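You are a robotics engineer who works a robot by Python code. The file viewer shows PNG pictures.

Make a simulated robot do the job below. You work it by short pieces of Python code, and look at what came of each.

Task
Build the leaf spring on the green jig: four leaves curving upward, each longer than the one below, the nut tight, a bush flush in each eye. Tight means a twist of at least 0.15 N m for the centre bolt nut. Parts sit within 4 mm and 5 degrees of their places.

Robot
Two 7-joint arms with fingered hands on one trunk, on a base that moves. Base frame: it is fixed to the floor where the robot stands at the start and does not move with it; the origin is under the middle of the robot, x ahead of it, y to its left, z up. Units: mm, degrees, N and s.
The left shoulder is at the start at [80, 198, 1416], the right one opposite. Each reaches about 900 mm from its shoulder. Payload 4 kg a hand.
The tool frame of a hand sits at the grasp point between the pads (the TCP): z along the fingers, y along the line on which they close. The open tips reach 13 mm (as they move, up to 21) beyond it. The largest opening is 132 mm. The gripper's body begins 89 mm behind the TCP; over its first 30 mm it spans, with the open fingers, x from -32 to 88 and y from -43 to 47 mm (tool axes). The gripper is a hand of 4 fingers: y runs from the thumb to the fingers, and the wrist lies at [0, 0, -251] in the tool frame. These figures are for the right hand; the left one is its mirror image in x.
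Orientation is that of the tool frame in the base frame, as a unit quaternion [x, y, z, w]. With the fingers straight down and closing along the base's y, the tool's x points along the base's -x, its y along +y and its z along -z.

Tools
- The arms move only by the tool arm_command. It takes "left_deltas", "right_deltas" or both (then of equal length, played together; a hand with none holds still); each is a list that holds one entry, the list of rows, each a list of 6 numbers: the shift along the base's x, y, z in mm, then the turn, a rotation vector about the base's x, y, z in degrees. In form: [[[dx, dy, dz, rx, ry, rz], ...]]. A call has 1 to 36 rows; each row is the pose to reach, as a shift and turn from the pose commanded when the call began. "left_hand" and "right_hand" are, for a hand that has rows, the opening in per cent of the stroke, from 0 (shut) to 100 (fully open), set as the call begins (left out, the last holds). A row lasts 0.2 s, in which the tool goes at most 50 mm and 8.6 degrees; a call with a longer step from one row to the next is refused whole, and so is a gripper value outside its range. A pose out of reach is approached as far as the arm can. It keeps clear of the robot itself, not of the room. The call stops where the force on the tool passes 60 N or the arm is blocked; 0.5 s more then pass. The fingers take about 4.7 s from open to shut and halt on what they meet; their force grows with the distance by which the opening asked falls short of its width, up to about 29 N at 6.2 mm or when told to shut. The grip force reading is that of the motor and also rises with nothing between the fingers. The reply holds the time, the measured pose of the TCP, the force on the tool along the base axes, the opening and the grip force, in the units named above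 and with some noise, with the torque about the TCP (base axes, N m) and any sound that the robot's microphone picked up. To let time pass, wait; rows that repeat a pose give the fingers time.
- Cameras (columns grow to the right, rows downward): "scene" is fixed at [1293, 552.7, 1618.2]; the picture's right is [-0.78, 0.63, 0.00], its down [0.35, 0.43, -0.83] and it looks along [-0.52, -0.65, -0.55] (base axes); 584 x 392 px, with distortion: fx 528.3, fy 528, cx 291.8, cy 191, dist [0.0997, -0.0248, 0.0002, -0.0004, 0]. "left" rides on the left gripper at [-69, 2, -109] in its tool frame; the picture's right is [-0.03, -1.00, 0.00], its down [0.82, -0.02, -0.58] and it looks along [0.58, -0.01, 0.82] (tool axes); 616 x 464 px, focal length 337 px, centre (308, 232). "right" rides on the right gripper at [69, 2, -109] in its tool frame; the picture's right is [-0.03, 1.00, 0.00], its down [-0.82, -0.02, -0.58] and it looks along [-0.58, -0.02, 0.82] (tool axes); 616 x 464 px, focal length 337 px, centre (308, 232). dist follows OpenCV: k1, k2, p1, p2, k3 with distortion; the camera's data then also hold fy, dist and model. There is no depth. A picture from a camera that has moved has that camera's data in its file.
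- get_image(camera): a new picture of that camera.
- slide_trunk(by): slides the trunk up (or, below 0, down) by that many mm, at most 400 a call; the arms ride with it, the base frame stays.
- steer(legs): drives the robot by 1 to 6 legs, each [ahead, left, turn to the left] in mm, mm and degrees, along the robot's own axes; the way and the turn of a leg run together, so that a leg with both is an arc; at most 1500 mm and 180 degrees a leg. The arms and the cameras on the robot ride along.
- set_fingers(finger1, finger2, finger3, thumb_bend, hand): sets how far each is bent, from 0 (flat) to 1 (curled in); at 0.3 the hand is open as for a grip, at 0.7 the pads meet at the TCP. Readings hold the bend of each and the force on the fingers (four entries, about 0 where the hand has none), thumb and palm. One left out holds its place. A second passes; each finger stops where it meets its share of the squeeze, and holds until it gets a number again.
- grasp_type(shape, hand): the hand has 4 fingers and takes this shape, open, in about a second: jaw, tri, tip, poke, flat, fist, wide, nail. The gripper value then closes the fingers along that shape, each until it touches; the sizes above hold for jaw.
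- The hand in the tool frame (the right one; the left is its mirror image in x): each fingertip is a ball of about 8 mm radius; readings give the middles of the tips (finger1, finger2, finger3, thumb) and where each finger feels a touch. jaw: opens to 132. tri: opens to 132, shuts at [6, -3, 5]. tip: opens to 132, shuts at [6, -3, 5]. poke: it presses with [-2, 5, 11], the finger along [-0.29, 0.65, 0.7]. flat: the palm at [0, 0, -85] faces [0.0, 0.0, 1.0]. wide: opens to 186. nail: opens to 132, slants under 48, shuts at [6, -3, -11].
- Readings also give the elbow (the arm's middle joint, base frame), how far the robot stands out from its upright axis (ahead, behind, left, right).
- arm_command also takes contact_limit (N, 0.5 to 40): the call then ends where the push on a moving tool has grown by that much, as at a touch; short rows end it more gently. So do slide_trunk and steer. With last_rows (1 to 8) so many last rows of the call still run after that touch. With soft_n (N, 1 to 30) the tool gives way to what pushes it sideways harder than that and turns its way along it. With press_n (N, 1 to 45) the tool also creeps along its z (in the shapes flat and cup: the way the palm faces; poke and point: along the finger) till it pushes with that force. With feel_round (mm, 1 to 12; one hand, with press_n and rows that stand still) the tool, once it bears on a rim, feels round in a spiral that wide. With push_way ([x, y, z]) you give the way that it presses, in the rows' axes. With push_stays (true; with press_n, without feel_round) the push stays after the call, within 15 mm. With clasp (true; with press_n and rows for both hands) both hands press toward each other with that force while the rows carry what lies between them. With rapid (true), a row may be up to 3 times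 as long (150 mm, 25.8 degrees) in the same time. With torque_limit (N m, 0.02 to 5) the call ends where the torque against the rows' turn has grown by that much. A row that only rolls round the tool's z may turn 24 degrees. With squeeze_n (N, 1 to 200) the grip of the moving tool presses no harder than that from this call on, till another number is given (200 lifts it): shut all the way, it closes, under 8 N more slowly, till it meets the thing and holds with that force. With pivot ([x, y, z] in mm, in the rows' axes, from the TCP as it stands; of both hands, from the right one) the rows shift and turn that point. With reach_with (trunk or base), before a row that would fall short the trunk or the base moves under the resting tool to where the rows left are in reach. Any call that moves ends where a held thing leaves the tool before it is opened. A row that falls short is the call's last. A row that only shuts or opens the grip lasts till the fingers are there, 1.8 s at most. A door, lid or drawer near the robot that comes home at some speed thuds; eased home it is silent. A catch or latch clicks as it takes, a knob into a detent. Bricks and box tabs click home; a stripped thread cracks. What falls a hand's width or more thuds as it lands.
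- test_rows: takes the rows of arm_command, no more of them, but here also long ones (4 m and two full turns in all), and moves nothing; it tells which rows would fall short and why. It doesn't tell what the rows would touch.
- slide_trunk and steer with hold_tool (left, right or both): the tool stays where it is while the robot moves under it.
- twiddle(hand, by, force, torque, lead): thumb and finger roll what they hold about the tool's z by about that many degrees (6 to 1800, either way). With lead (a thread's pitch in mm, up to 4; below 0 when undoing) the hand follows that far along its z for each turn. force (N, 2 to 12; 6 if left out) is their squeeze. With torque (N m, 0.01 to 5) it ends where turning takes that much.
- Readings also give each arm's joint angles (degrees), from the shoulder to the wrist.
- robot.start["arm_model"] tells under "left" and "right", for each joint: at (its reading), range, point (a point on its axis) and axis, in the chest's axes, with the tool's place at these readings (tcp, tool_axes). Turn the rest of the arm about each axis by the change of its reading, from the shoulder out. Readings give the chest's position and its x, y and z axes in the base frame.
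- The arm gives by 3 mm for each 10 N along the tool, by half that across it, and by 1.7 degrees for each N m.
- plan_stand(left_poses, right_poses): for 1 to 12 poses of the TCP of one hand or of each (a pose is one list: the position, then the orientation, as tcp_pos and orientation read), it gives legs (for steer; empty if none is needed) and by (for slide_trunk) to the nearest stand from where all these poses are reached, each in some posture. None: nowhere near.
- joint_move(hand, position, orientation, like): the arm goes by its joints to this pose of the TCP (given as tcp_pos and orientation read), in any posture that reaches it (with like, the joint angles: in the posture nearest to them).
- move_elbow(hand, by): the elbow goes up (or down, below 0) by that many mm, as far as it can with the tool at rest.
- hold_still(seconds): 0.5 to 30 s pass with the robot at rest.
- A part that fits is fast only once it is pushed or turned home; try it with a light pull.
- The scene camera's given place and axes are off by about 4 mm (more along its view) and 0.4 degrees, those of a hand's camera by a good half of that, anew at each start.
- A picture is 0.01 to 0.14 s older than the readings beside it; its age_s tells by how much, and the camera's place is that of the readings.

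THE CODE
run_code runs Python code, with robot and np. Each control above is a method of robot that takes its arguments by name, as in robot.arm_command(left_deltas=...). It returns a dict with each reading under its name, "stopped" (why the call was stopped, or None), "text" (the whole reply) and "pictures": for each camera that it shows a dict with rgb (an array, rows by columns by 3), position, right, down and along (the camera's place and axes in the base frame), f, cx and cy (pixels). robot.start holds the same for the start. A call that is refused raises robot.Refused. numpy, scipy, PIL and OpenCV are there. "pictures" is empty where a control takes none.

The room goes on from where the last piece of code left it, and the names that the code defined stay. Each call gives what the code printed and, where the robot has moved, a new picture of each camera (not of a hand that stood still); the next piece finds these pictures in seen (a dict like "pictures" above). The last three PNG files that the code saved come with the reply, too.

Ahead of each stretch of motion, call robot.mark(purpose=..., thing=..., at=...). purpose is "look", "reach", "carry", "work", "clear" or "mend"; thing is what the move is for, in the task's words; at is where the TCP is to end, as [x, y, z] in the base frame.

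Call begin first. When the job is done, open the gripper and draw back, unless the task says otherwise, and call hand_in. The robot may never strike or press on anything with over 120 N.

Request:
begin()

```text
The code runs in /workdir/runs/start0.
time: 0.0
left_tcp_pos: [594.6, -47.0, 1057.9]
left_orientation: [-0.001, 1.0, 0.0, 0.0]
left_ft_force: [0.0, -0.5, 0.1]
left_wrist_torque: [-0.02, 0.03, 0.02]
left_width: 131.6
left_finger_force: 0.1
left_shape: jaw
left_bend: [0.3, 0.3, 0.3, 0.3]
left_finger forces: [0.1, 0.0, 0.0, 0.1, 0.0, 0.0]
left_fingertips: [[-18.1, 74.2, 5.4], [18.3, 73.6, 5.5], [17.9, -73.8, 5.4], [-17.2, -73.8, 4.6]]
left_joint angles: [-25.3, 49.1, -2.0, 67.4, 116.4, 152.1, -128.3]
left_elbow: [328.1, 79.4, 1216.3]
right_tcp_pos: [298.5, -350.5, 986.7]
right_orientation: [0.0, 1.0, 0.001, 0.0]
right_ft_force: [0.5, -0.2, -0.4]
right_wrist_torque: [0.0, -0.04, 0.0]
right_width: 131.9
right_finger_force: 0.0
right_shape: jaw
right_bend: [0.3, 0.3, 0.3, 0.3]
right_finger forces: [0.1, 0.0, 0.0, 0.0, 0.0, 0.1]
right_fingertips: [[17.8, 73.8, 4.8], [-18.8, 73.8, 5.3], [-17.9, -74.2, 5.3], [17.5, -73.8, 4.3]]
right_joint angles: [35.2, -40.4, 56.9, 99.6, 112.4, 156.8, -12.8]
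right_elbow: [59.6, -182.8, 1137.8]
trunk travel left (down, up): [-825.0, 15.0]
robot x, y, heading: [0.7, -0.5, -0.0]
stands out: [690.0, 275.0, 287.0, 433.0]
chest position: [3.1, -0.2, 1415.7]
chest axes: [[1.0, 0.0, -0.0021], [0.0, 1.0, 0.001], [0.0021, -0.001, 1.0]]
at 0 s; pictures: scene, right, left
```

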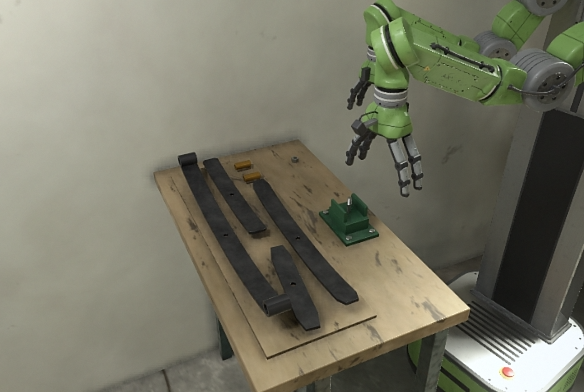

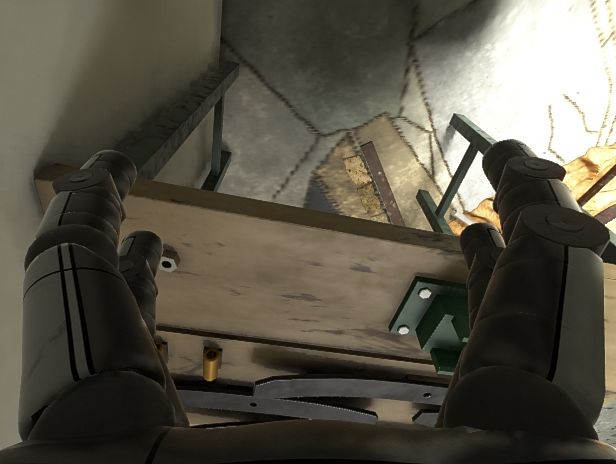

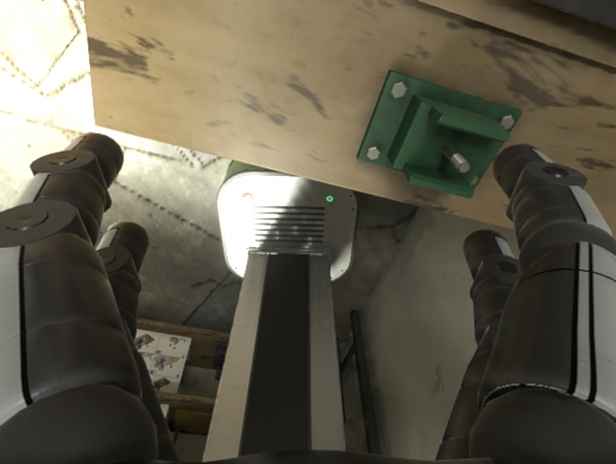

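```python
import numpy as np, cv2, json
from PIL import Image
S=robot.start
print(S.keys())
for k,p in S['pictures'].items():
    print(k,{a:(b if a!='rgb' else b.shape) for a,b in p.items()})
print(S['arm_model'])
def crop(p,x0,y0,x1,y1,s,name):
    im=p['rgb'] if isinstance(p,dict) else p
    c=cv2.resize(np.ascontiguousarray(im[y0:y1,x0:x1]),None,fx=s,fy=s,interpolation=cv2.INTER_CUBIC)
    Image.fromarray(c).save(name)
crop(S['pictures']['scene'],140,120,480,392,4,'a.png')
crop(S['pictures']['left'],340,40,560,220,5,'b.png')
crop(S['pictures']['right'],130,220,490,440,4,'c.png')
```

```text
dict_keys(['stopped', 'text', 'time', 'left_tcp_pos', 'left_orientation', 'left_ft_force', 'left_wrist_torque', 'left_width', 'left_finger_force', 'left_shape', 'left_bend', 'left_finger forces', 'left_fingertips', 'left_joint angles', 'left_elbow', 'right_tcp_pos', 'right_orientation', 'right_ft_force', 'right_wrist_torque', 'right_width', 'right_finger_force', 'right_shape', 'right_bend', 'right_finger forces', 'right_fingertips', 'right_joint angles', 'right_elbow', 'trunk travel left (down, up)', 'robot x, y, heading', 'stands out', 'chest position', 'chest axes', 'pictures', 'arm_model'])
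scene {'position': array([1293. ,  552.7, 1618.2]), 'right': array([-0.7777,  0.6286,  0.    ]), 'down': array([ 0.3485,  0.4312, -0.8323]), 'along': array([-0.5232, -0.6473, -0.5544]), 'f': 528.3, 'cx': 291.8, 'cy': 191.0, 'fy': 528.0, 'dist': array([ 0.0997, -0.0248,  0.0002, -0.0004,  0.    ]), 'model': 'radial', 'age_s': 0.044, 'rgb': (392, 584, 3)}
right {'position': array([ 228.3, -349.2, 1093.9]), 'right': array([ 2.570e-02,  9.997e-01, -4.000e-04]), 'down': array([ 0.8166, -0.0208,  0.5768]), 'along': array([ 0.5766, -0.015 , -0.8169]), 'f': 337.2, 'cx': 308.0, 'cy': 232.0, 'age_s': 0.048, 'rgb': (464, 616, 3)}
left {'position': array([ 663.5,  -43.3, 1167.4]), 'right': array([ 0.0247, -0.9997, -0.    ]), 'down': array([-0.8155, -0.0201,  0.5784]), 'along': array([-0.5782, -0.0143, -0.8158]), 'f': 337.2, 'cx': 308.0, 'cy': 232.0, 'age_s': 0.035, 'rgb': (464, 616, 3)}
{'left': {'at': [-25.29, 49.06, -1.99, 67.38, 116.44, 152.07, -128.26], 'range': [[-107.0, 107.0], [-66.0, 124.0], [-26.0, 95.0], [2.0, 147.0], [-164.0, 164.0], [-164.0, 164.0], [-172.0, 172.0]], 'point': [[76.9, 199.0, 100.2], [77.1, 198.9, 0.1], [192.0, 144.6, -109.7], [325.6, 81.5, -197.3], [419.4, 37.2, -189.5], [590.0, -43.4, -103.2], [590.2, -43.5, -173.2]], 'axis': [[-0.0021, 0.001, 1.0], [-0.4272, -0.9042, 0.0], [-0.4272, -0.9042, 0.0], [-0.4272, -0.9042, 0.0], [-0.8222, 0.3885, -0.4159], [-0.5381, 0.6807, 0.497], [-0.0035, 0.0018, 1.0]], 'slides': [False, False, False, False, False, False, False], 'tcp': [590.9, -43.8, -354.5], 'tool_axes': [[-1.0, -0.0003, -0.0035], [-0.0003, 1.0, -0.0018], [0.0035, -0.0018, -1.0]]}, 'right': {'at': [35.16, -40.4, 56.94, 99.57, 112.4, 156.77, -12.79], 'range': [[-107.0, 107.0], [-66.0, 124.0], [-26.0, 95.0], [2.0, 147.0], [-164.0, 164.0], [-164.0, 164.0], [-172.0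, 172.0]], 'point': [[76.9, -196.0, 100.5], [77.1, -196.1, 0.5], [-11.6, -133.6, -127.6], [56.0, -181.1, -278.2], [140.6, -240.7, -267.3], [292.7, -348.0, -175.6], [293.0, -348.0, -245.6]], 'axis': [[0.0021, -0.001, -1.0], [-0.5759, -0.8175, -0.0004], [-0.5759, -0.8175, -0.0004], [-0.5759, -0.8175, -0.0004], [0.7332, -0.5167, 0.4421], [0.8463, -0.1923, -0.4969], [0.0037, -0.001, -1.0]], 'slides': [False, False, False, False, False, False, False], 'tcp': [293.6, -348.2, -427.0], 'tool_axes': [[-1.0, 0.0002, -0.0037], [0.0002, 1.0, -0.001], [0.0037, -0.001, -1.0]]}}
at 0 s; pictures: a.png, b.png, c.png
```

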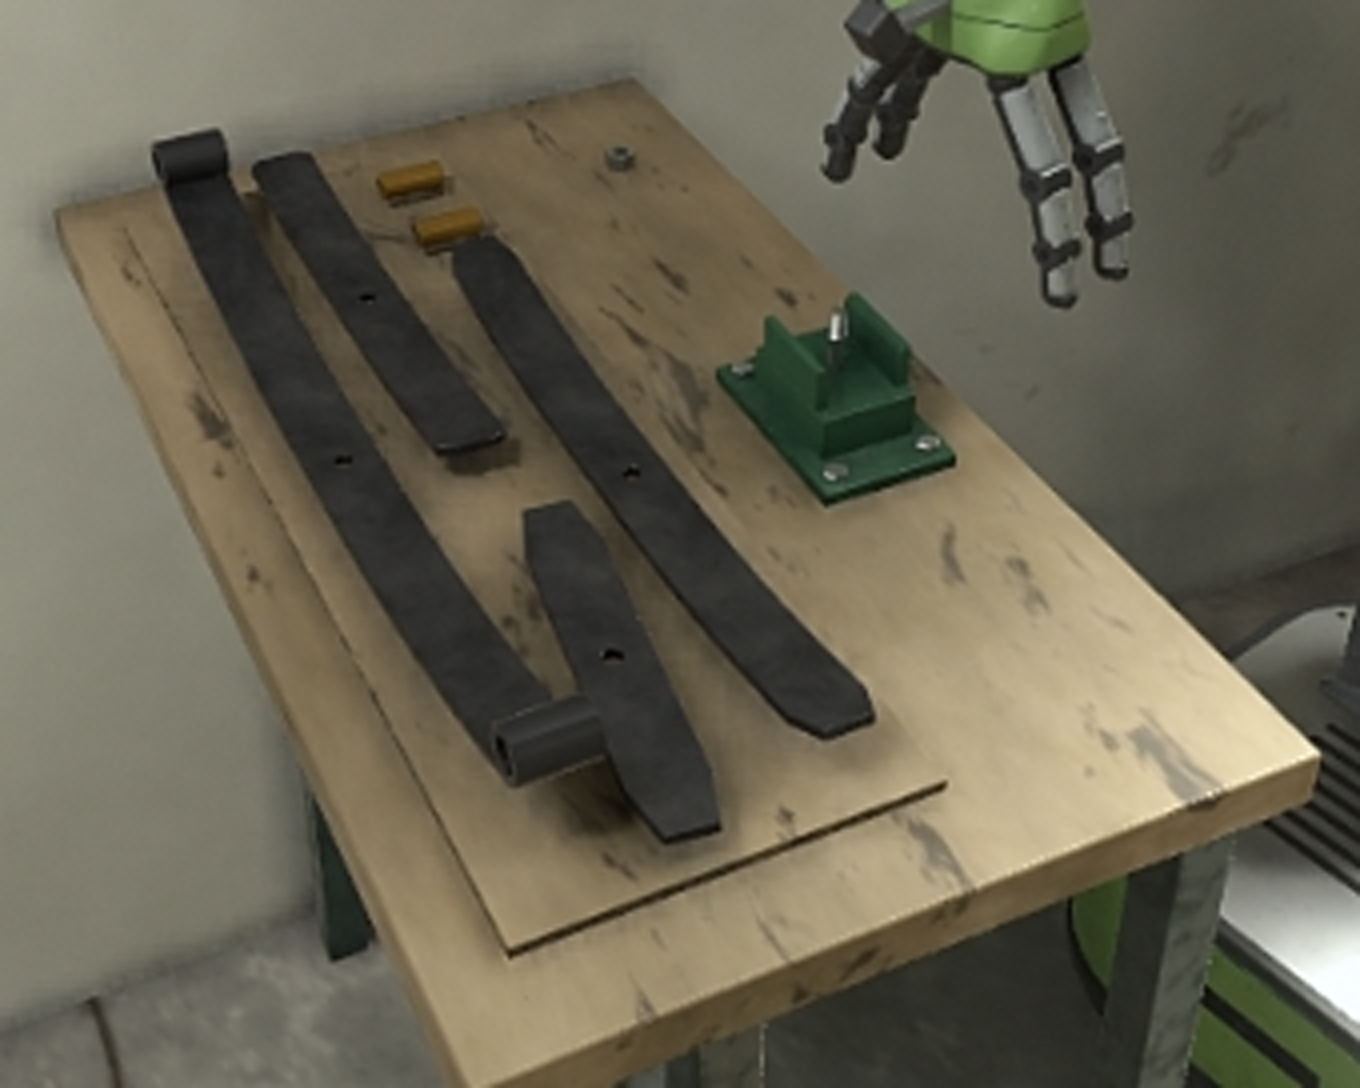

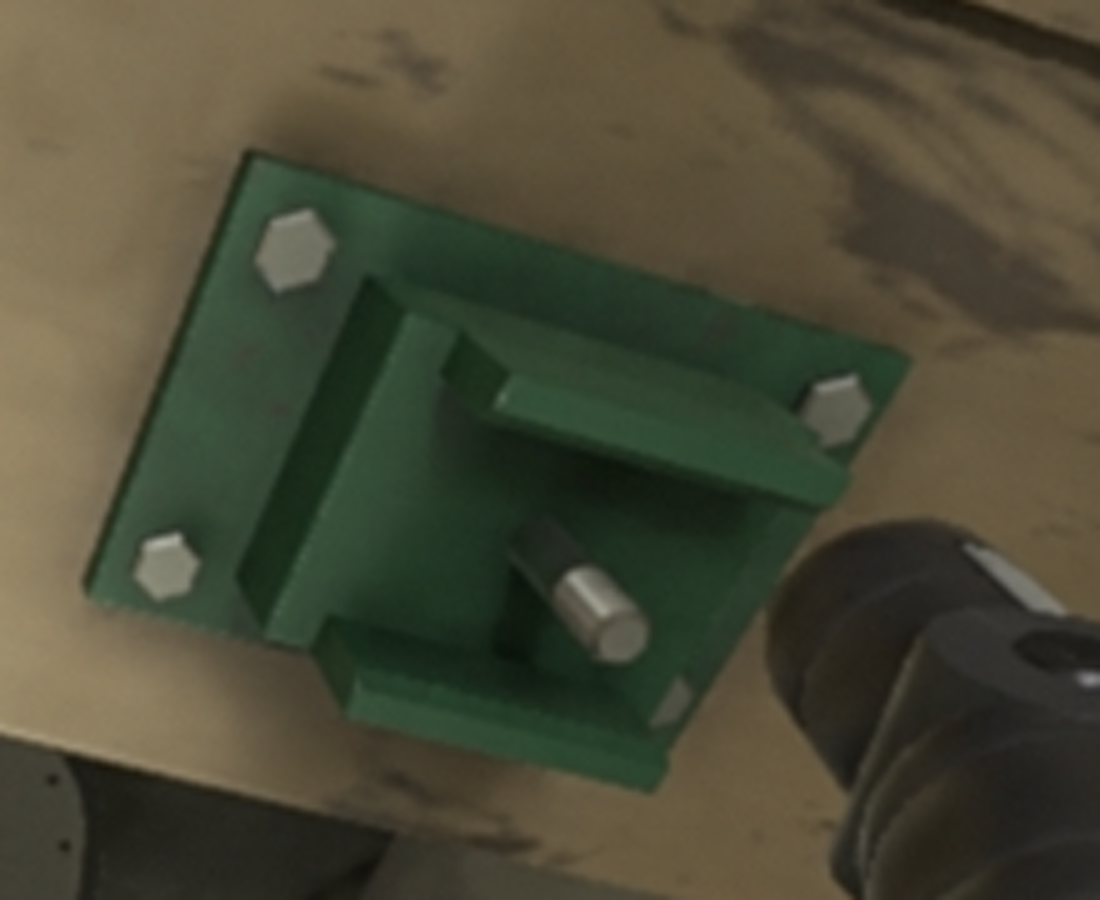

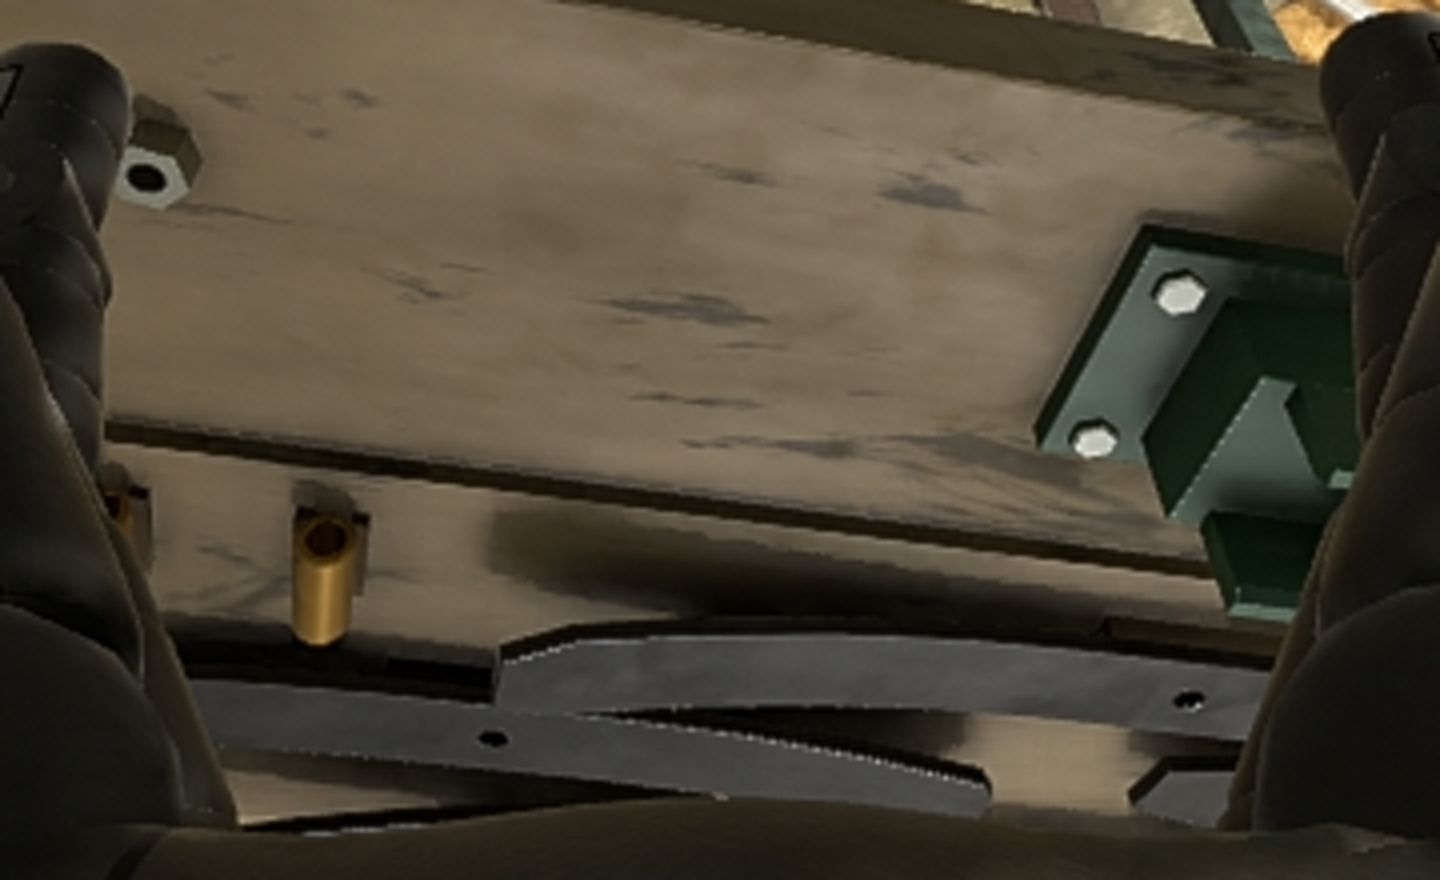

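```python
from scipy.spatial.transform import Rotation as Rot
from scipy.optimize import least_squares
np.set_printoptions(precision=2,suppress=True,linewidth=150)
def snap(cam,n=6):
    ps=[robot.get_image(camera=cam)['pictures'][cam] for i in range(n)]
    p=dict(ps[-1]); p['rgb']=np.clip(np.mean([q['rgb'].astype(float) for q in ps],0)+.5,0,255).astype(np.uint8)
    for k in ['position','right','down','along']:
        p[k]=np.mean([q[k] for q in ps],0)
    return p
def KD(p):
    K=np.array([[p['f'],0,p['cx']],[0,p.get('fy',p['f']),p['cy']],[0,0,1.]])
    return K,np.array(p.get('dist',np.zeros(5)),float)
def ray(p,uv):
    K,D=KD(p)
    x,y=cv2.undistortPoints(np.array([[uv]],float),K,D)[0,0]
    d=x*np.array(p['right'])+y*np.array(p['down'])+np.array(p['along'])
    return np.array(p['position'],float),d/np.linalg.norm(d)
def proj(p,X):
    X=np.atleast_2d(np.array(X,float))-p['position']
    c=np.stack([X@p['right'],X@p['down'],X@p['along']],1)
    K,D=KD(p)
    return cv2.projectPoints(c,np.zeros(3),np.zeros(3),K,D)[0][:,0].squeeze()
def onz(p,uv,z):
    o,d=ray(p,uv); return o+d*(z-o[2])/d[2]
def tri(*obs):
    A=np.zeros((3,3));b=np.zeros(3)
    for p,uv in obs:
        o,d=ray(p,uv);M=np.eye(3)-np.outer(d,d);A+=M;b+=M@o
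    X=np.linalg.solve(A,b)
    return X,[np.round(proj(p,X)-uv,1) for p,uv in obs]
def view(p,x0,y0,x1,y1,s,name,gam=1.0,pts=None,grid=10,lines=None):
    im=p['rgb']
    c=cv2.resize(np.ascontiguousarray(im[y0:y1,x0:x1]),None,fx=s,fy=s,interpolation=cv2.INTER_CUBIC)
    c=np.ascontiguousarray((255*(c/255.)**gam).astype(np.uint8))
    T=lambda u,v:(int(round((u-x0+.5)*s-.5)),int(round((v-y0+.5)*s-.5)))
    if grid:
        for u in range(-(-x0//grid)*grid,x1,grid):
            X=T(u,0)[0]; cv2.line(c,(X,0),(X,8),(255,255,0),1); cv2.putText(c,str(u),(X-12,20),0,.38,(255,255,0),1)
            for v in range(-(-y0//grid)*grid,y1,grid): cv2.circle(c,T(u,v),1,(0,255,255),-1)
        for v in range(-(-y0//grid)*grid,y1,grid):
            Y=T(0,v)[1]; cv2.putText(c,str(v),(2,Y+4),0,.38,(255,255,0),1)
    if pts is not None:
        for uv in np.atleast_2d(proj(p,pts)): cv2.circle(c,T(*uv),2,(255,0,0),-1)
    if lines is not None:
        for L in lines:
            uv=np.atleast_2d(proj(p,L))
            for a,b in zip(uv[:-1],uv[1:]): cv2.line(c,T(*a),T(*b),(255,0,0),1,cv2.LINE_AA)
    Image.fromarray(c).save(name)
s0=snap('scene',12); l0=snap('left',8); r0=snap('right',8)
print(robot.get_image(camera='scene')['time'])
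view(s0,310,185,390,255,14,'a.png',.7)
view(s0,165,140,305,250,9,'b.png',.6)
view(s0,210,215,380,365,7,'c.png',.6)
```

```text
Traceback (most recent call last):
  File "code2", line 51, in <module>
    print(robot.get_image(camera='scene')['time'])
          ~~~~~~~~~~~~~~~~~~~~~~~~~~~~~~~^^^^^^^^
KeyError: 'time'
at 0 s; pictures: none, as the robot has not moved
```

```python
view(s0,310,185,390,255,14,'a.png',.7)
view(s0,165,140,305,250,9,'b.png',.6)
view(s0,210,215,380,365,7,'c.png',.6)
```

```text
at 0 s; pictures: a.png, b.png, c.png
```

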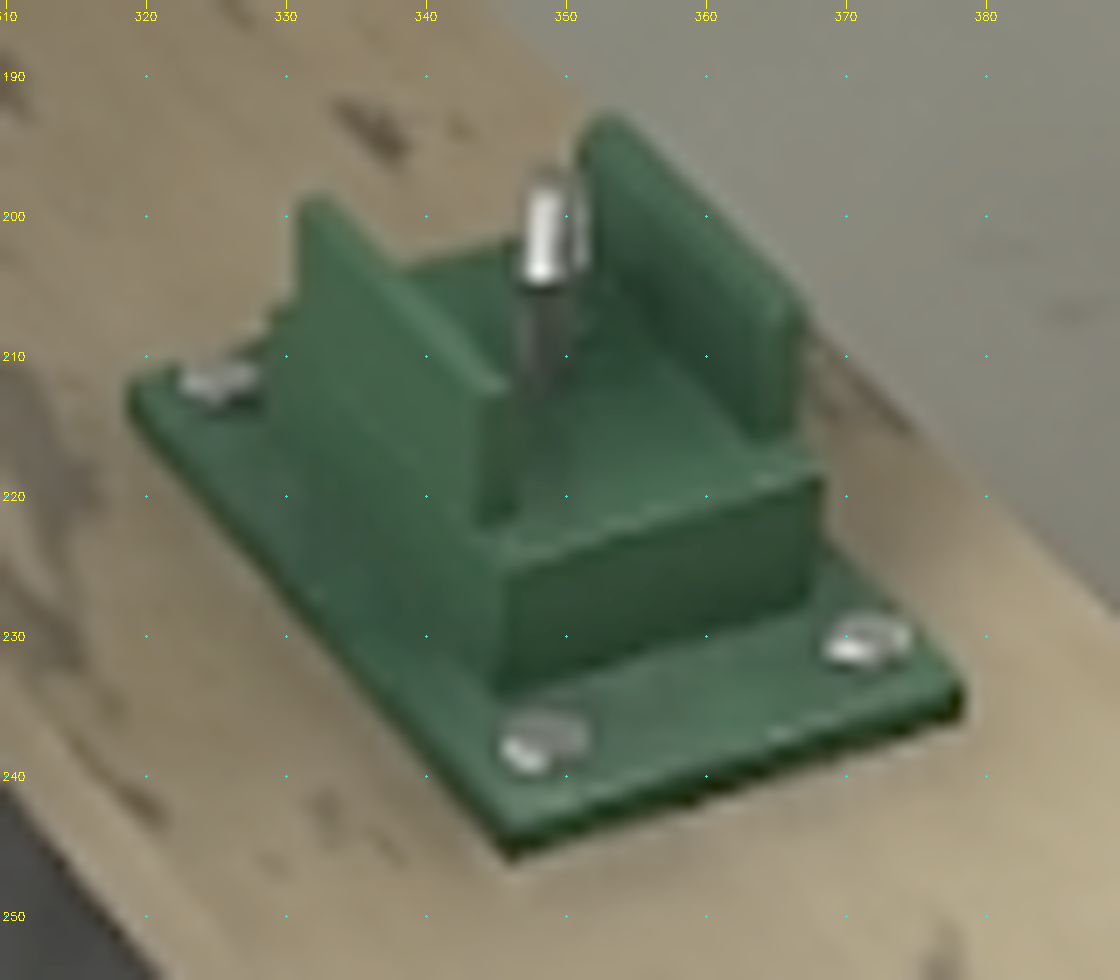

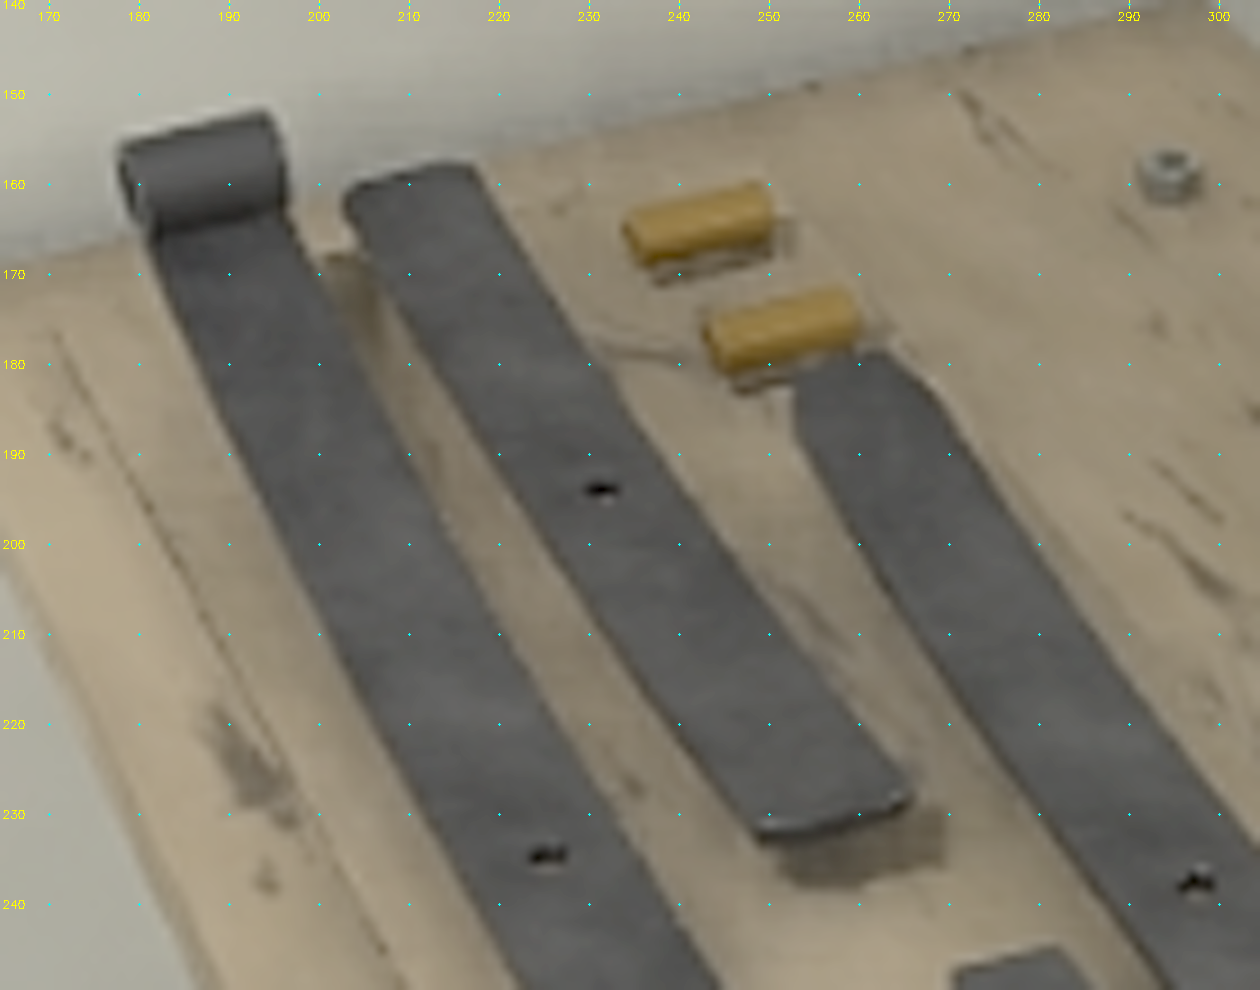

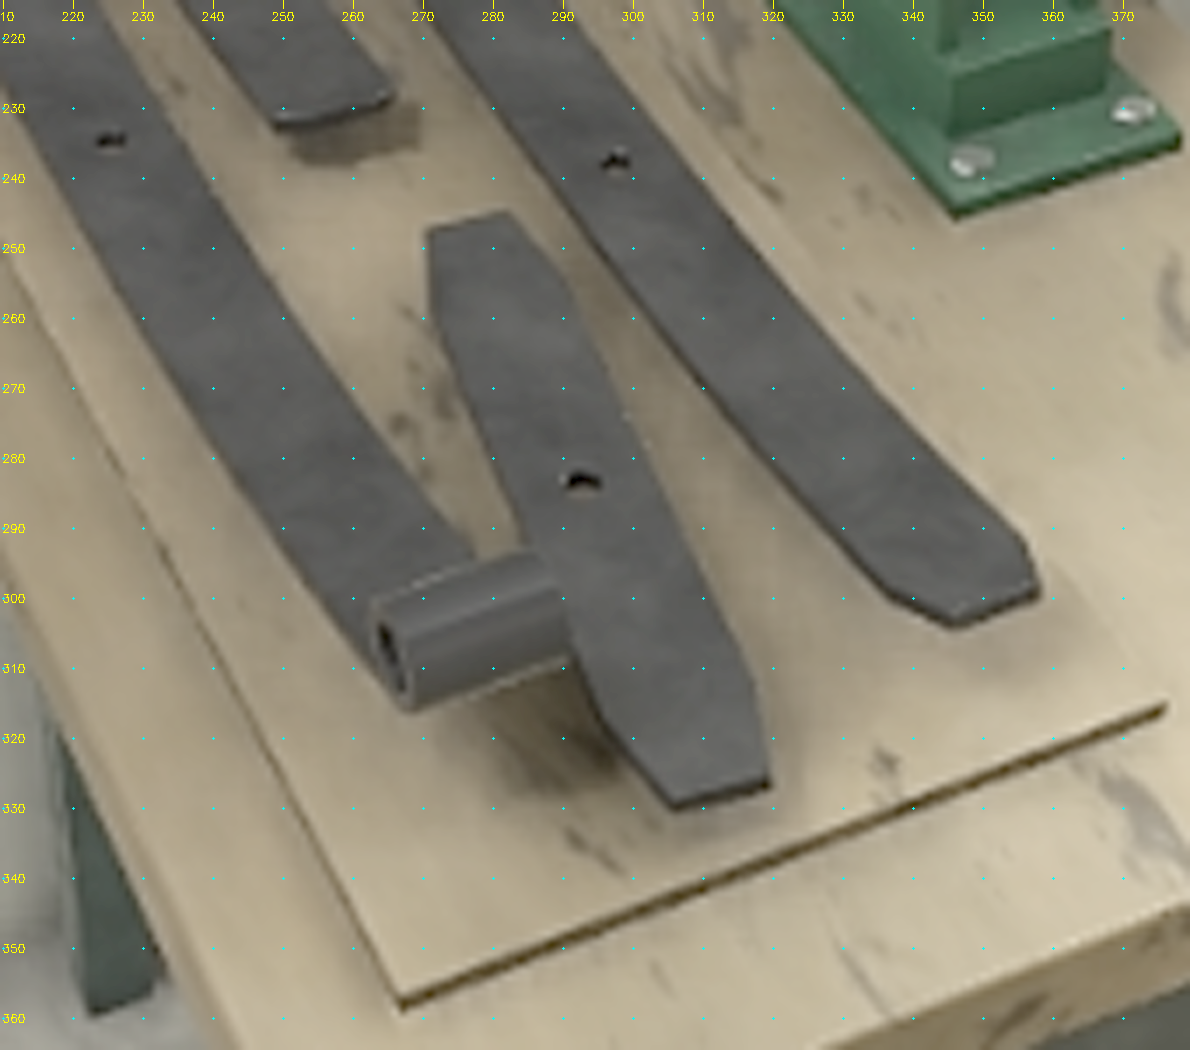

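```python
view(l0,350,60,530,205,7,'a.png',.6)
view(r0,140,235,300,430,6,'b.png',.55)
view(r0,340,265,480,430,7,'c.png',.55)
```

```text
at 0 s; pictures: a.png, b.png, c.png
```

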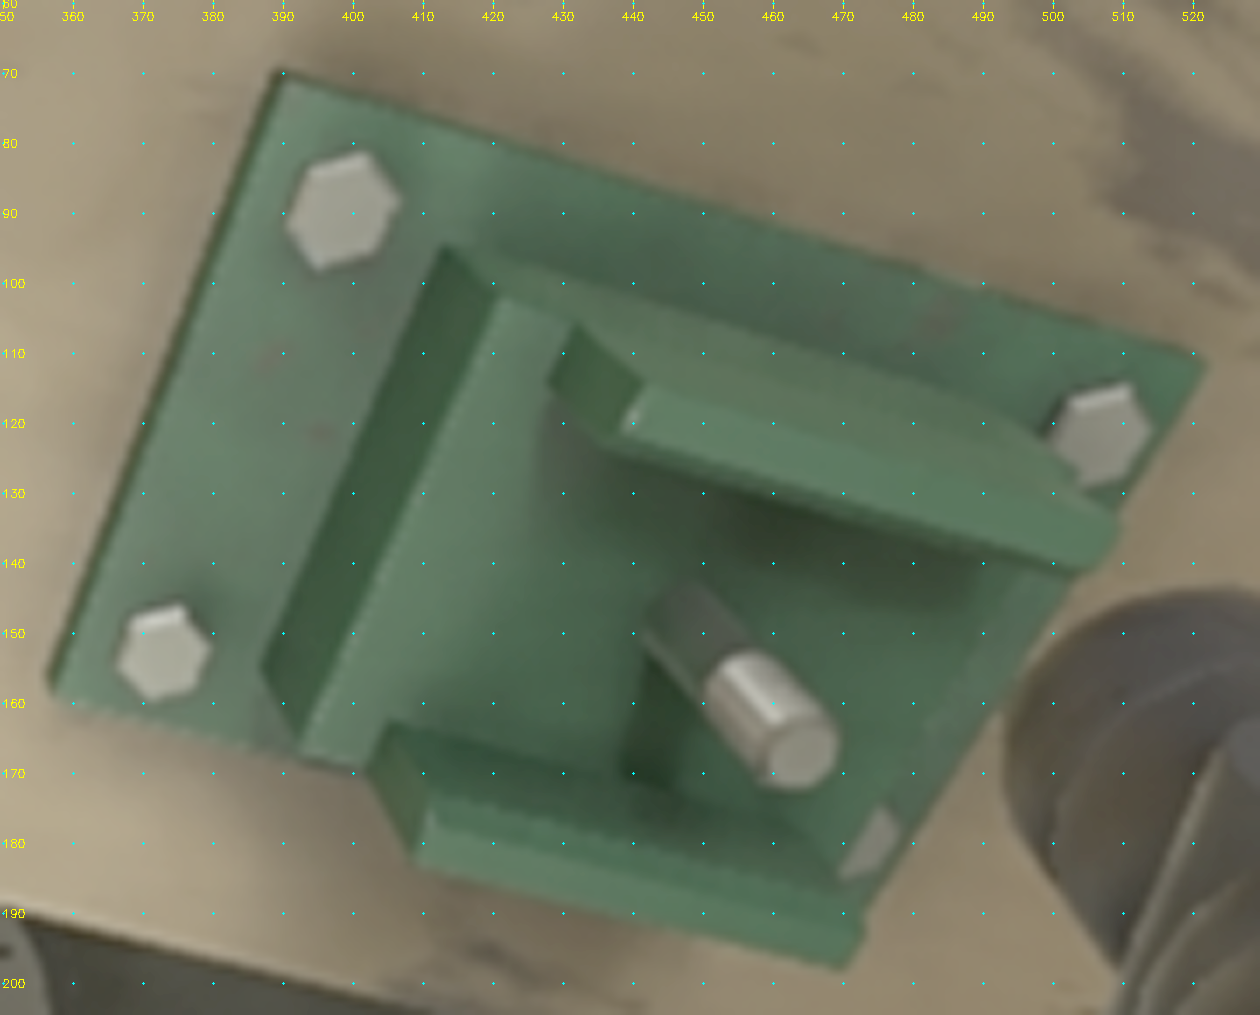

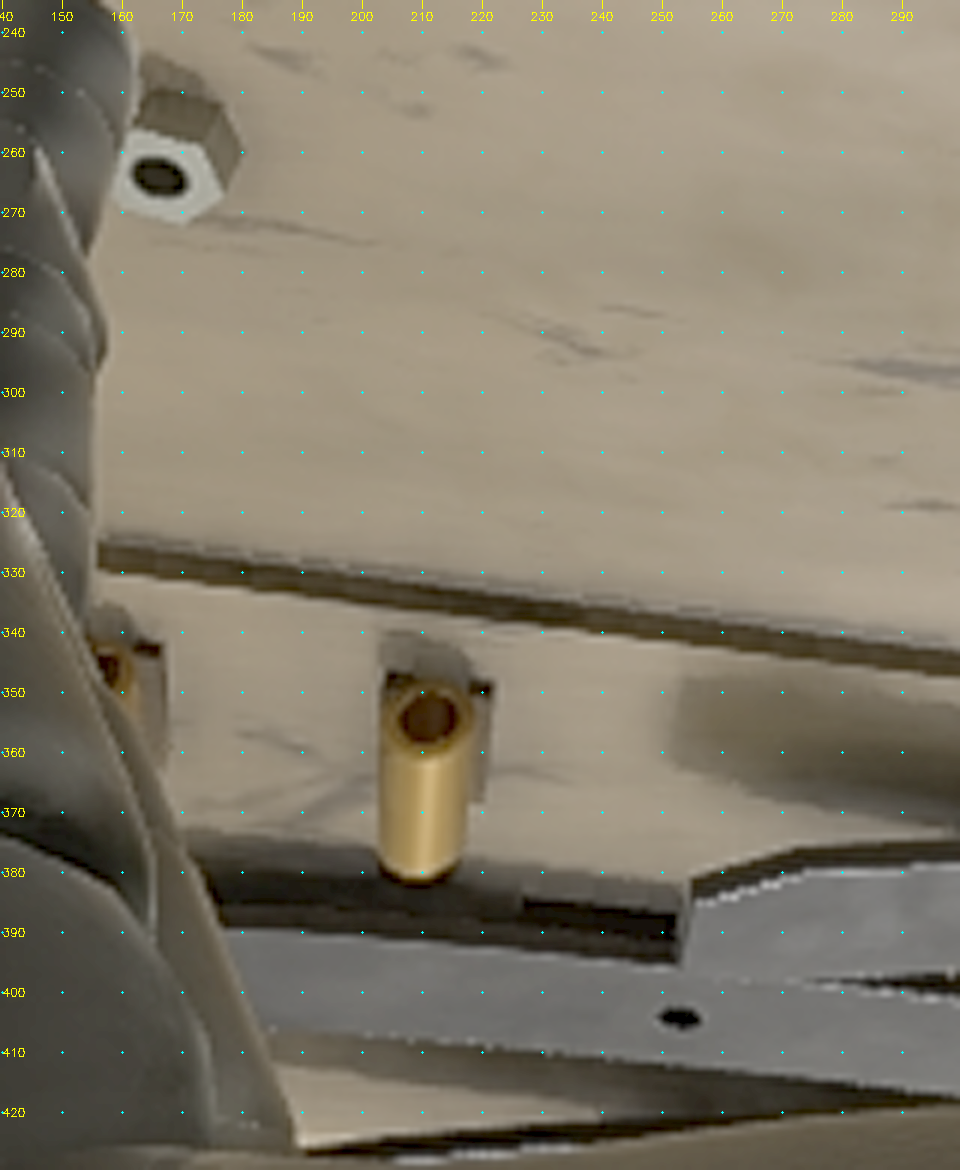

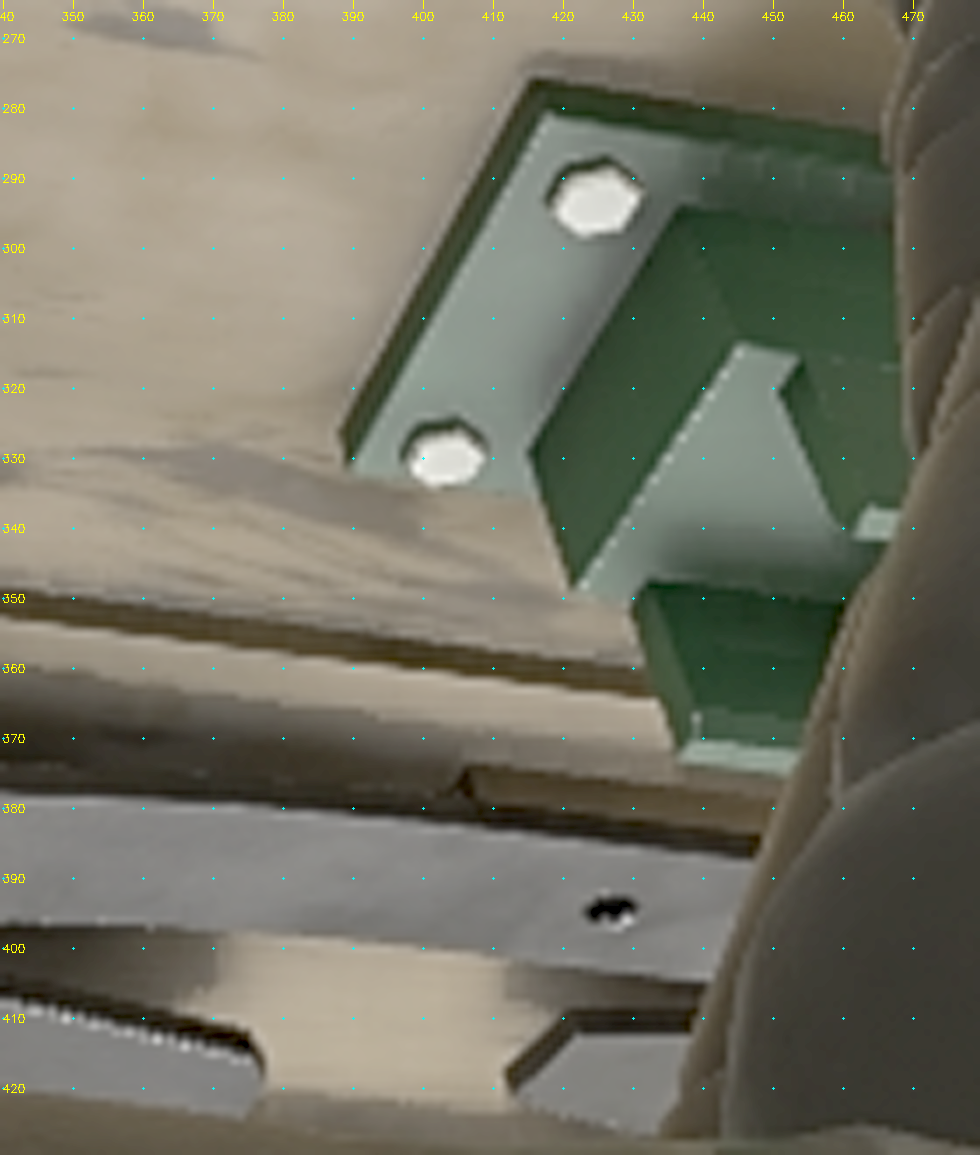

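```python
F={'A':[(s0,(348.7,236.8)),(l0,(398.7,90.2))],
'B':[(s0,(371.7,229.8)),(l0,(373,153.6))],
'C':[(s0,(325.2,211.3)),(l0,(507,122.5)),(r0,(403.2,330.2))],
'pA':[(s0,(346,243.8)),(l0,(390.3,70.5))],
'pB':[(s0,(378.5,233.2)),(l0,(357.5,159.5))],
'pC':[(s0,(318.7,211.8)),(l0,(522,111.5)),(r0,(389.5,332))],
'blkA':[(s0,(345.7,225.2)),(l0,(421,102))],
'blkB':[(s0,(368.5,218.3)),(l0,(392.5,167))],
'chkA':[(s0,(344.2,212.8)),(l0,(441.8,114))],
'chkB':[(s0,(367.2,206.7)),(l0,(408.8,183))],
'chkC':[(s0,(330.8,198.8)),(l0,(510,133)),(r0,(436.5,373.7))],
'chkD':[(s0,(353.7,192.6)),(l0,(470.5,198))],
'bolt':[(s0,(349.3,197.3)),(l0,(463.7,167))],
'nut':[(s0,(294.6,157.5)),(r0,(166.3,264))],
'h2':[(s0,(231.4,193.9)),(r0,(253,404.3))],
'h3':[(s0,(297.6,237.8)),(r0,(427,395))],
'b1near':[(s0,(259,174.3)),(r0,(211,354.3))],
'l3end':[(s0,(263,178.7)),(r0,(255,385.5))],
'l1end':[(s0,(282.2,244.7)),(r0,(422,412))],
'l1end2':[(s0,(270.5,247.5)),(r0,(412.7,421))],
}
for k,v in F.items(): print(k,*tri(*v))
```

```text
A [ 589.64 -119.79  848.88] [array([-3.4, -0.6]), array([-7.8,  5.8])]
B [ 526.65 -106.85  844.28] [array([-3.5,  0.2]), array([-6. ,  5.8])]
C [ 556.54 -240.5   834.86] [array([-4. ,  0.8]), array([-3.8,  8. ]), array([3.8, 0.1])]
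pA [ 604.47 -111.91  840.62] [array([-3.2, -0.6]), array([-7.3,  5.6])]
pB [516.42 -93.52 836.57] [array([-3.4,  0.4]), array([-5.3,  5.7])]
pC [ 565.93 -254.45  829.83] [array([-4. ,  0.8]), array([-3.8,  8.3]), array([3.8, 0.1])]
blkA [ 586.52 -134.15  872.95] [array([-3.2, -0.7]), array([-8.2,  5.4])]
blkB [ 523.49 -122.51  867.9 ] [array([-3.3,  0.2]), array([-6.3,  5.6])]
chkA [ 586.24 -141.54  904.53] [array([-3.1, -0.8]), array([-9.2,  5.3])]
chkB [ 520.64 -132.27  895.  ] [array([-3.3,  0.1]), array([-6.7,  5.7])]
chkC [ 563.09 -215.84  887.63] [array([-4.2,  1.4]), array([-3.5,  9.7]), array([4.7, 0.5])]
chkD [ 515.12 -183.91  907.77] [array([-3.2, -0.5]), array([-8.4,  4.4])]
bolt [ 550.4  -163.    920.61] [array([-3. , -0.7]), array([-8.9,  4.6])]
nut [ 440.18 -491.89  840.54] [array([-0.6, -0.6]), array([ 2.1, -1.6])]
h2 [ 695.76 -437.82  846.64] [array([-0.2, -0.3]), array([ 0.5, -0.5])]
h3 [ 676.89 -194.65  844.54] [array([-1.8, -1. ]), array([ 2.8, -2.3])]
b1near [ 580.87 -474.61  845.01] [array([-0.3, -0.5]), array([ 1.1, -1. ])]
l3end [ 607.35 -420.22  869.04] [array([-0.7, -0.8]), array([ 1.9, -1.9])]
l1end [ 720.92 -195.2   845.81] [array([-1.4, -0.9]), array([ 2.1, -1.8])]
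l1end2 [ 747.34 -204.47  845.51] [array([-1.4, -1. ]), array([ 1.9, -1.8])]
at 0 s; pictures: none, as the robot has not moved
```

```python
def tips(R_,hand):
    Rm=Rot.from_quat(R_[hand+'_orientation']).as_matrix()
    return np.array(R_[hand+'_tcp_pos'])+np.array(R_[hand+'_fingertips'])@Rm.T
tl=tips(S,'left');tr=tips(S,'right')
print(tl,tr,proj(s0,tl),proj(s0,tr))
print(l0['position'],r0['position'])
for i in range(3):
    g=robot.get_image(camera='left'); print(g.keys(), g['text'],g['pictures']['left']['position'],g['pictures']['left']['along'])
view(s0,335,60,435,205,8,'a.png',.6,pts=np.vstack([tl,tr]))
view(l0,0,0,616,464,2,'b.png',.5,pts=tl,grid=50)
view(r0,0,0,616,464,2,'c.png',.5,pts=tr,grid=50)
```

```text
[[ 612.55   27.24 1052.5 ]
 [ 576.15   26.56 1052.4 ]
 [ 576.85 -120.84 1052.5 ]
 [ 611.95 -120.77 1053.3 ]] [[ 280.7  -276.69  982.05]
 [ 317.3  -276.69  981.55]
 [ 316.4  -424.69  981.25]
 [ 281.   -424.29  982.25]] [[396.23 194.74]
 [408.71 188.03]
 [354.66 158.46]
 [342.66 163.47]] [[391.26 123.36]
 [381.74 127.48]
 [343.18 109.02]
 [352.33 105.39]]
[ 663.5  -43.3 1167.4] [ 228.3 -349.2 1093.9]
dict_keys(['stopped', 'text', 'taken', 'pictures']) taken [ 663.5  -43.3 1167.4] [-0.58 -0.01 -0.82]
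dict_keys(['stopped', 'text', 'taken', 'pictures']) taken [ 663.5  -43.3 1167.4] [-0.58 -0.01 -0.82]
dict_keys(['stopped', 'text', 'taken', 'pictures']) taken [ 663.5  -43.3 1167.4] [-0.58 -0.01 -0.82]
at 0 s; pictures: a.png, b.png, c.png
```

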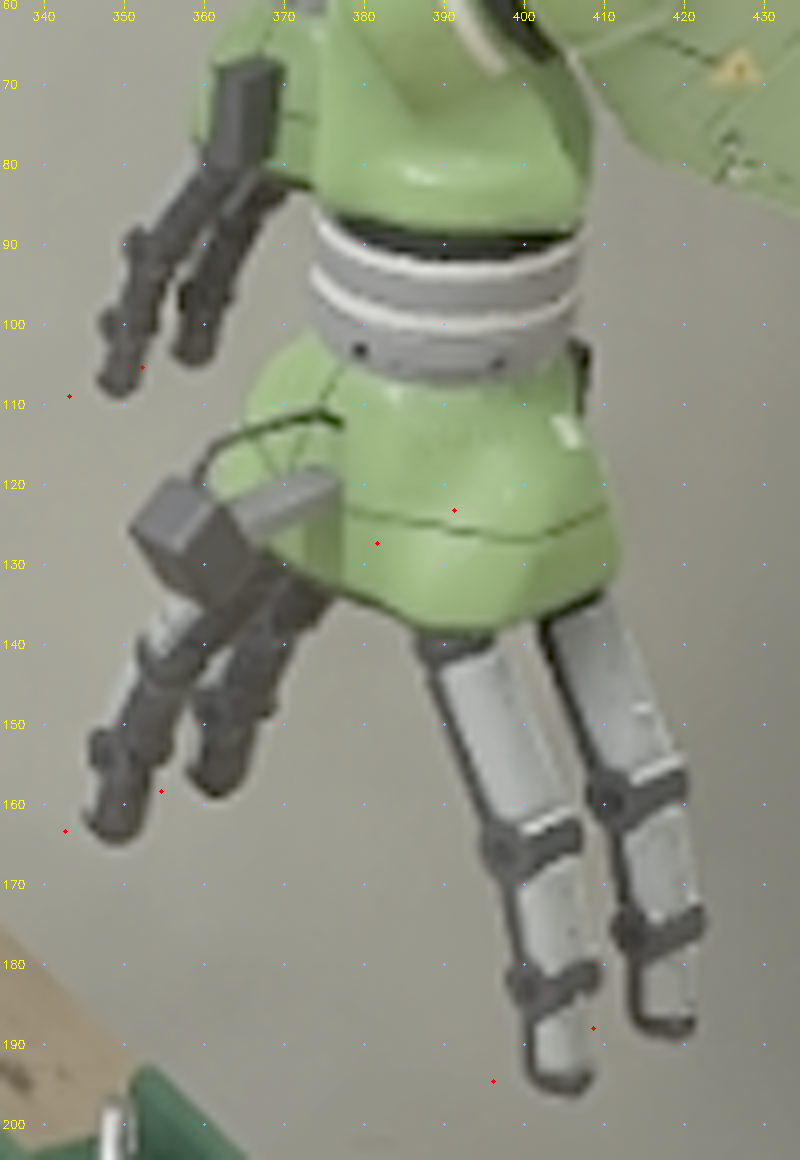

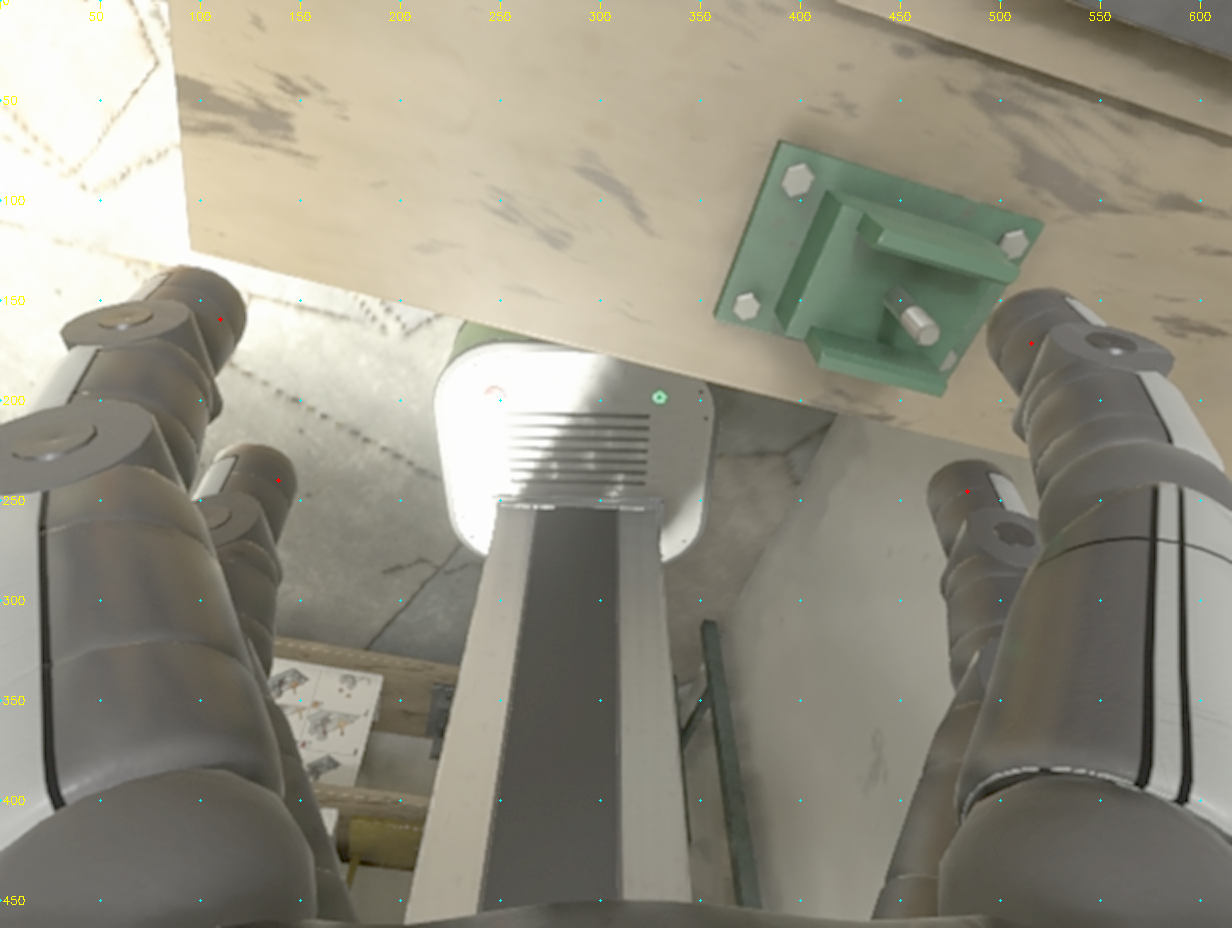

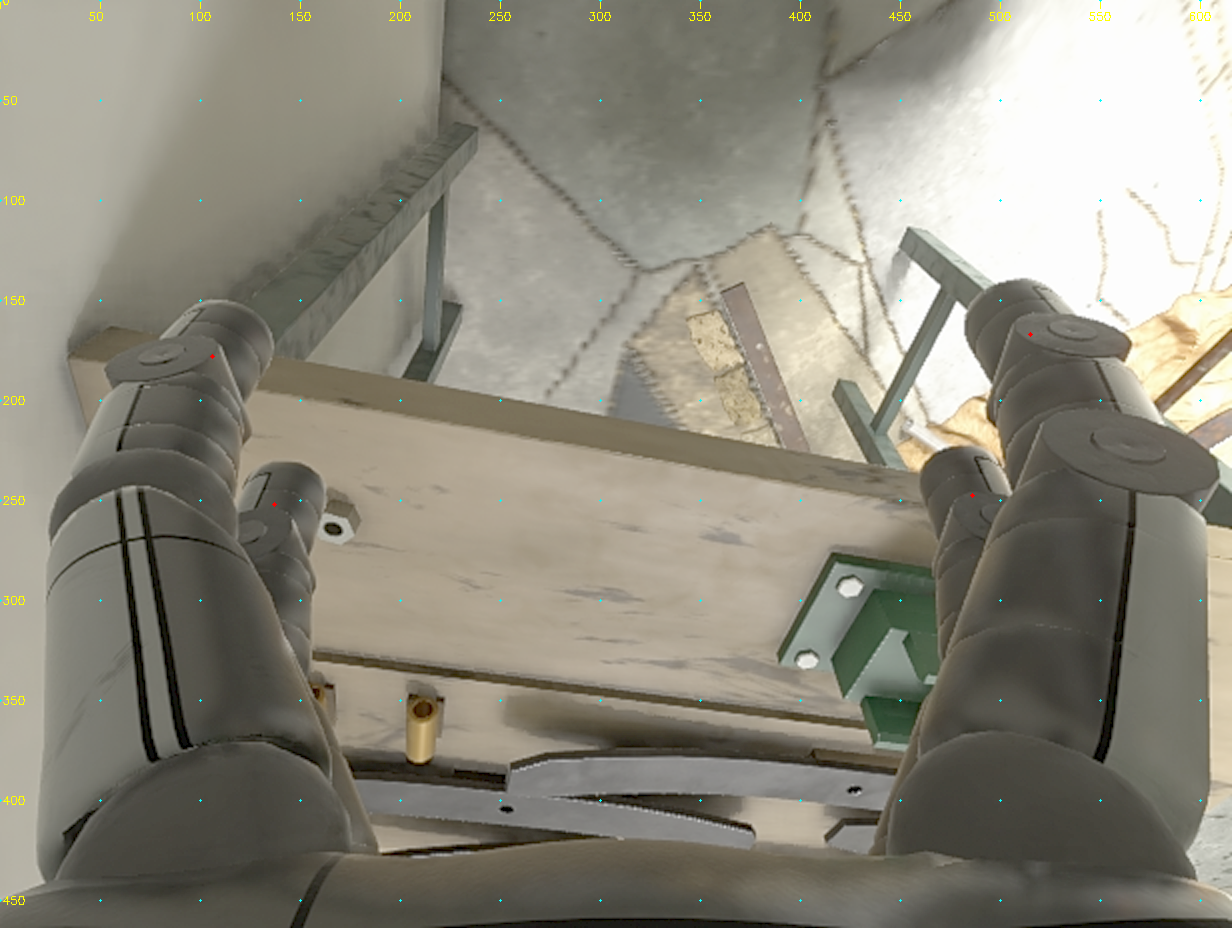

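```python
from scipy.ndimage import map_coordinates, gaussian_filter
def gray(p): return p['rgb'].astype(float).mean(2)
def radial_edges(p,c,r0_,r1_,angs):
    g=gaussian_filter(np.sqrt(gray(p)),0.6); out=[]
    for a in np.radians(angs):
        rs=np.arange(r0_,r1_,.1); u=c[0]+rs*np.cos(a); v=c[1]-rs*np.sin(a)
        pr=map_coordinates(g**2,[v,u],order=3); d=np.gradient(pr); i=np.argmax(d)
        out.append((u[i],v[i]))
    return np.array(out)
silL=[radial_edges(l0,(97,157),17,34,range(-20,101,10)),radial_edges(l0,(128,241),12,26,range(-20,101,10)),
      radial_edges(l0,(484,249),12,26,range(80,201,10)),radial_edges(l0,(520,168),17,34,range(80,201,10))]
silR=[radial_edges(r0,(509,163),17,34,range(80,201,10)),radial_edges(r0,(481,242),12,26,range(80,201,10)),
      radial_edges(r0,(142,250),12,26,range(-20,101,10)),radial_edges(r0,(110,174),17,34,range(-20,101,10))]
ims=[]
for p,sil in((l0,silL),(r0,silR)):
    row=[]
    for s_ in sil:
        c=s_.mean(0).astype(int); x0,y0=c[0]-35,c[1]-25
        im=cv2.resize(p['rgb'][y0:y0+70,x0:x0+70],None,fx=5,fy=5,interpolation=cv2.INTER_CUBIC); im=(255*(im/255)**.55).astype(np.uint8)
        for u,v in s_: cv2.circle(im,(int((u-x0+.5)*5),int((v-y0+.5)*5)),2,(255,0,0),-1)
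        row.append(im)
    ims.append(np.hstack(row))
Image.fromarray(np.vstack(ims)).save('a.png')
```

```text
at 0 s; pictures: a.png
```

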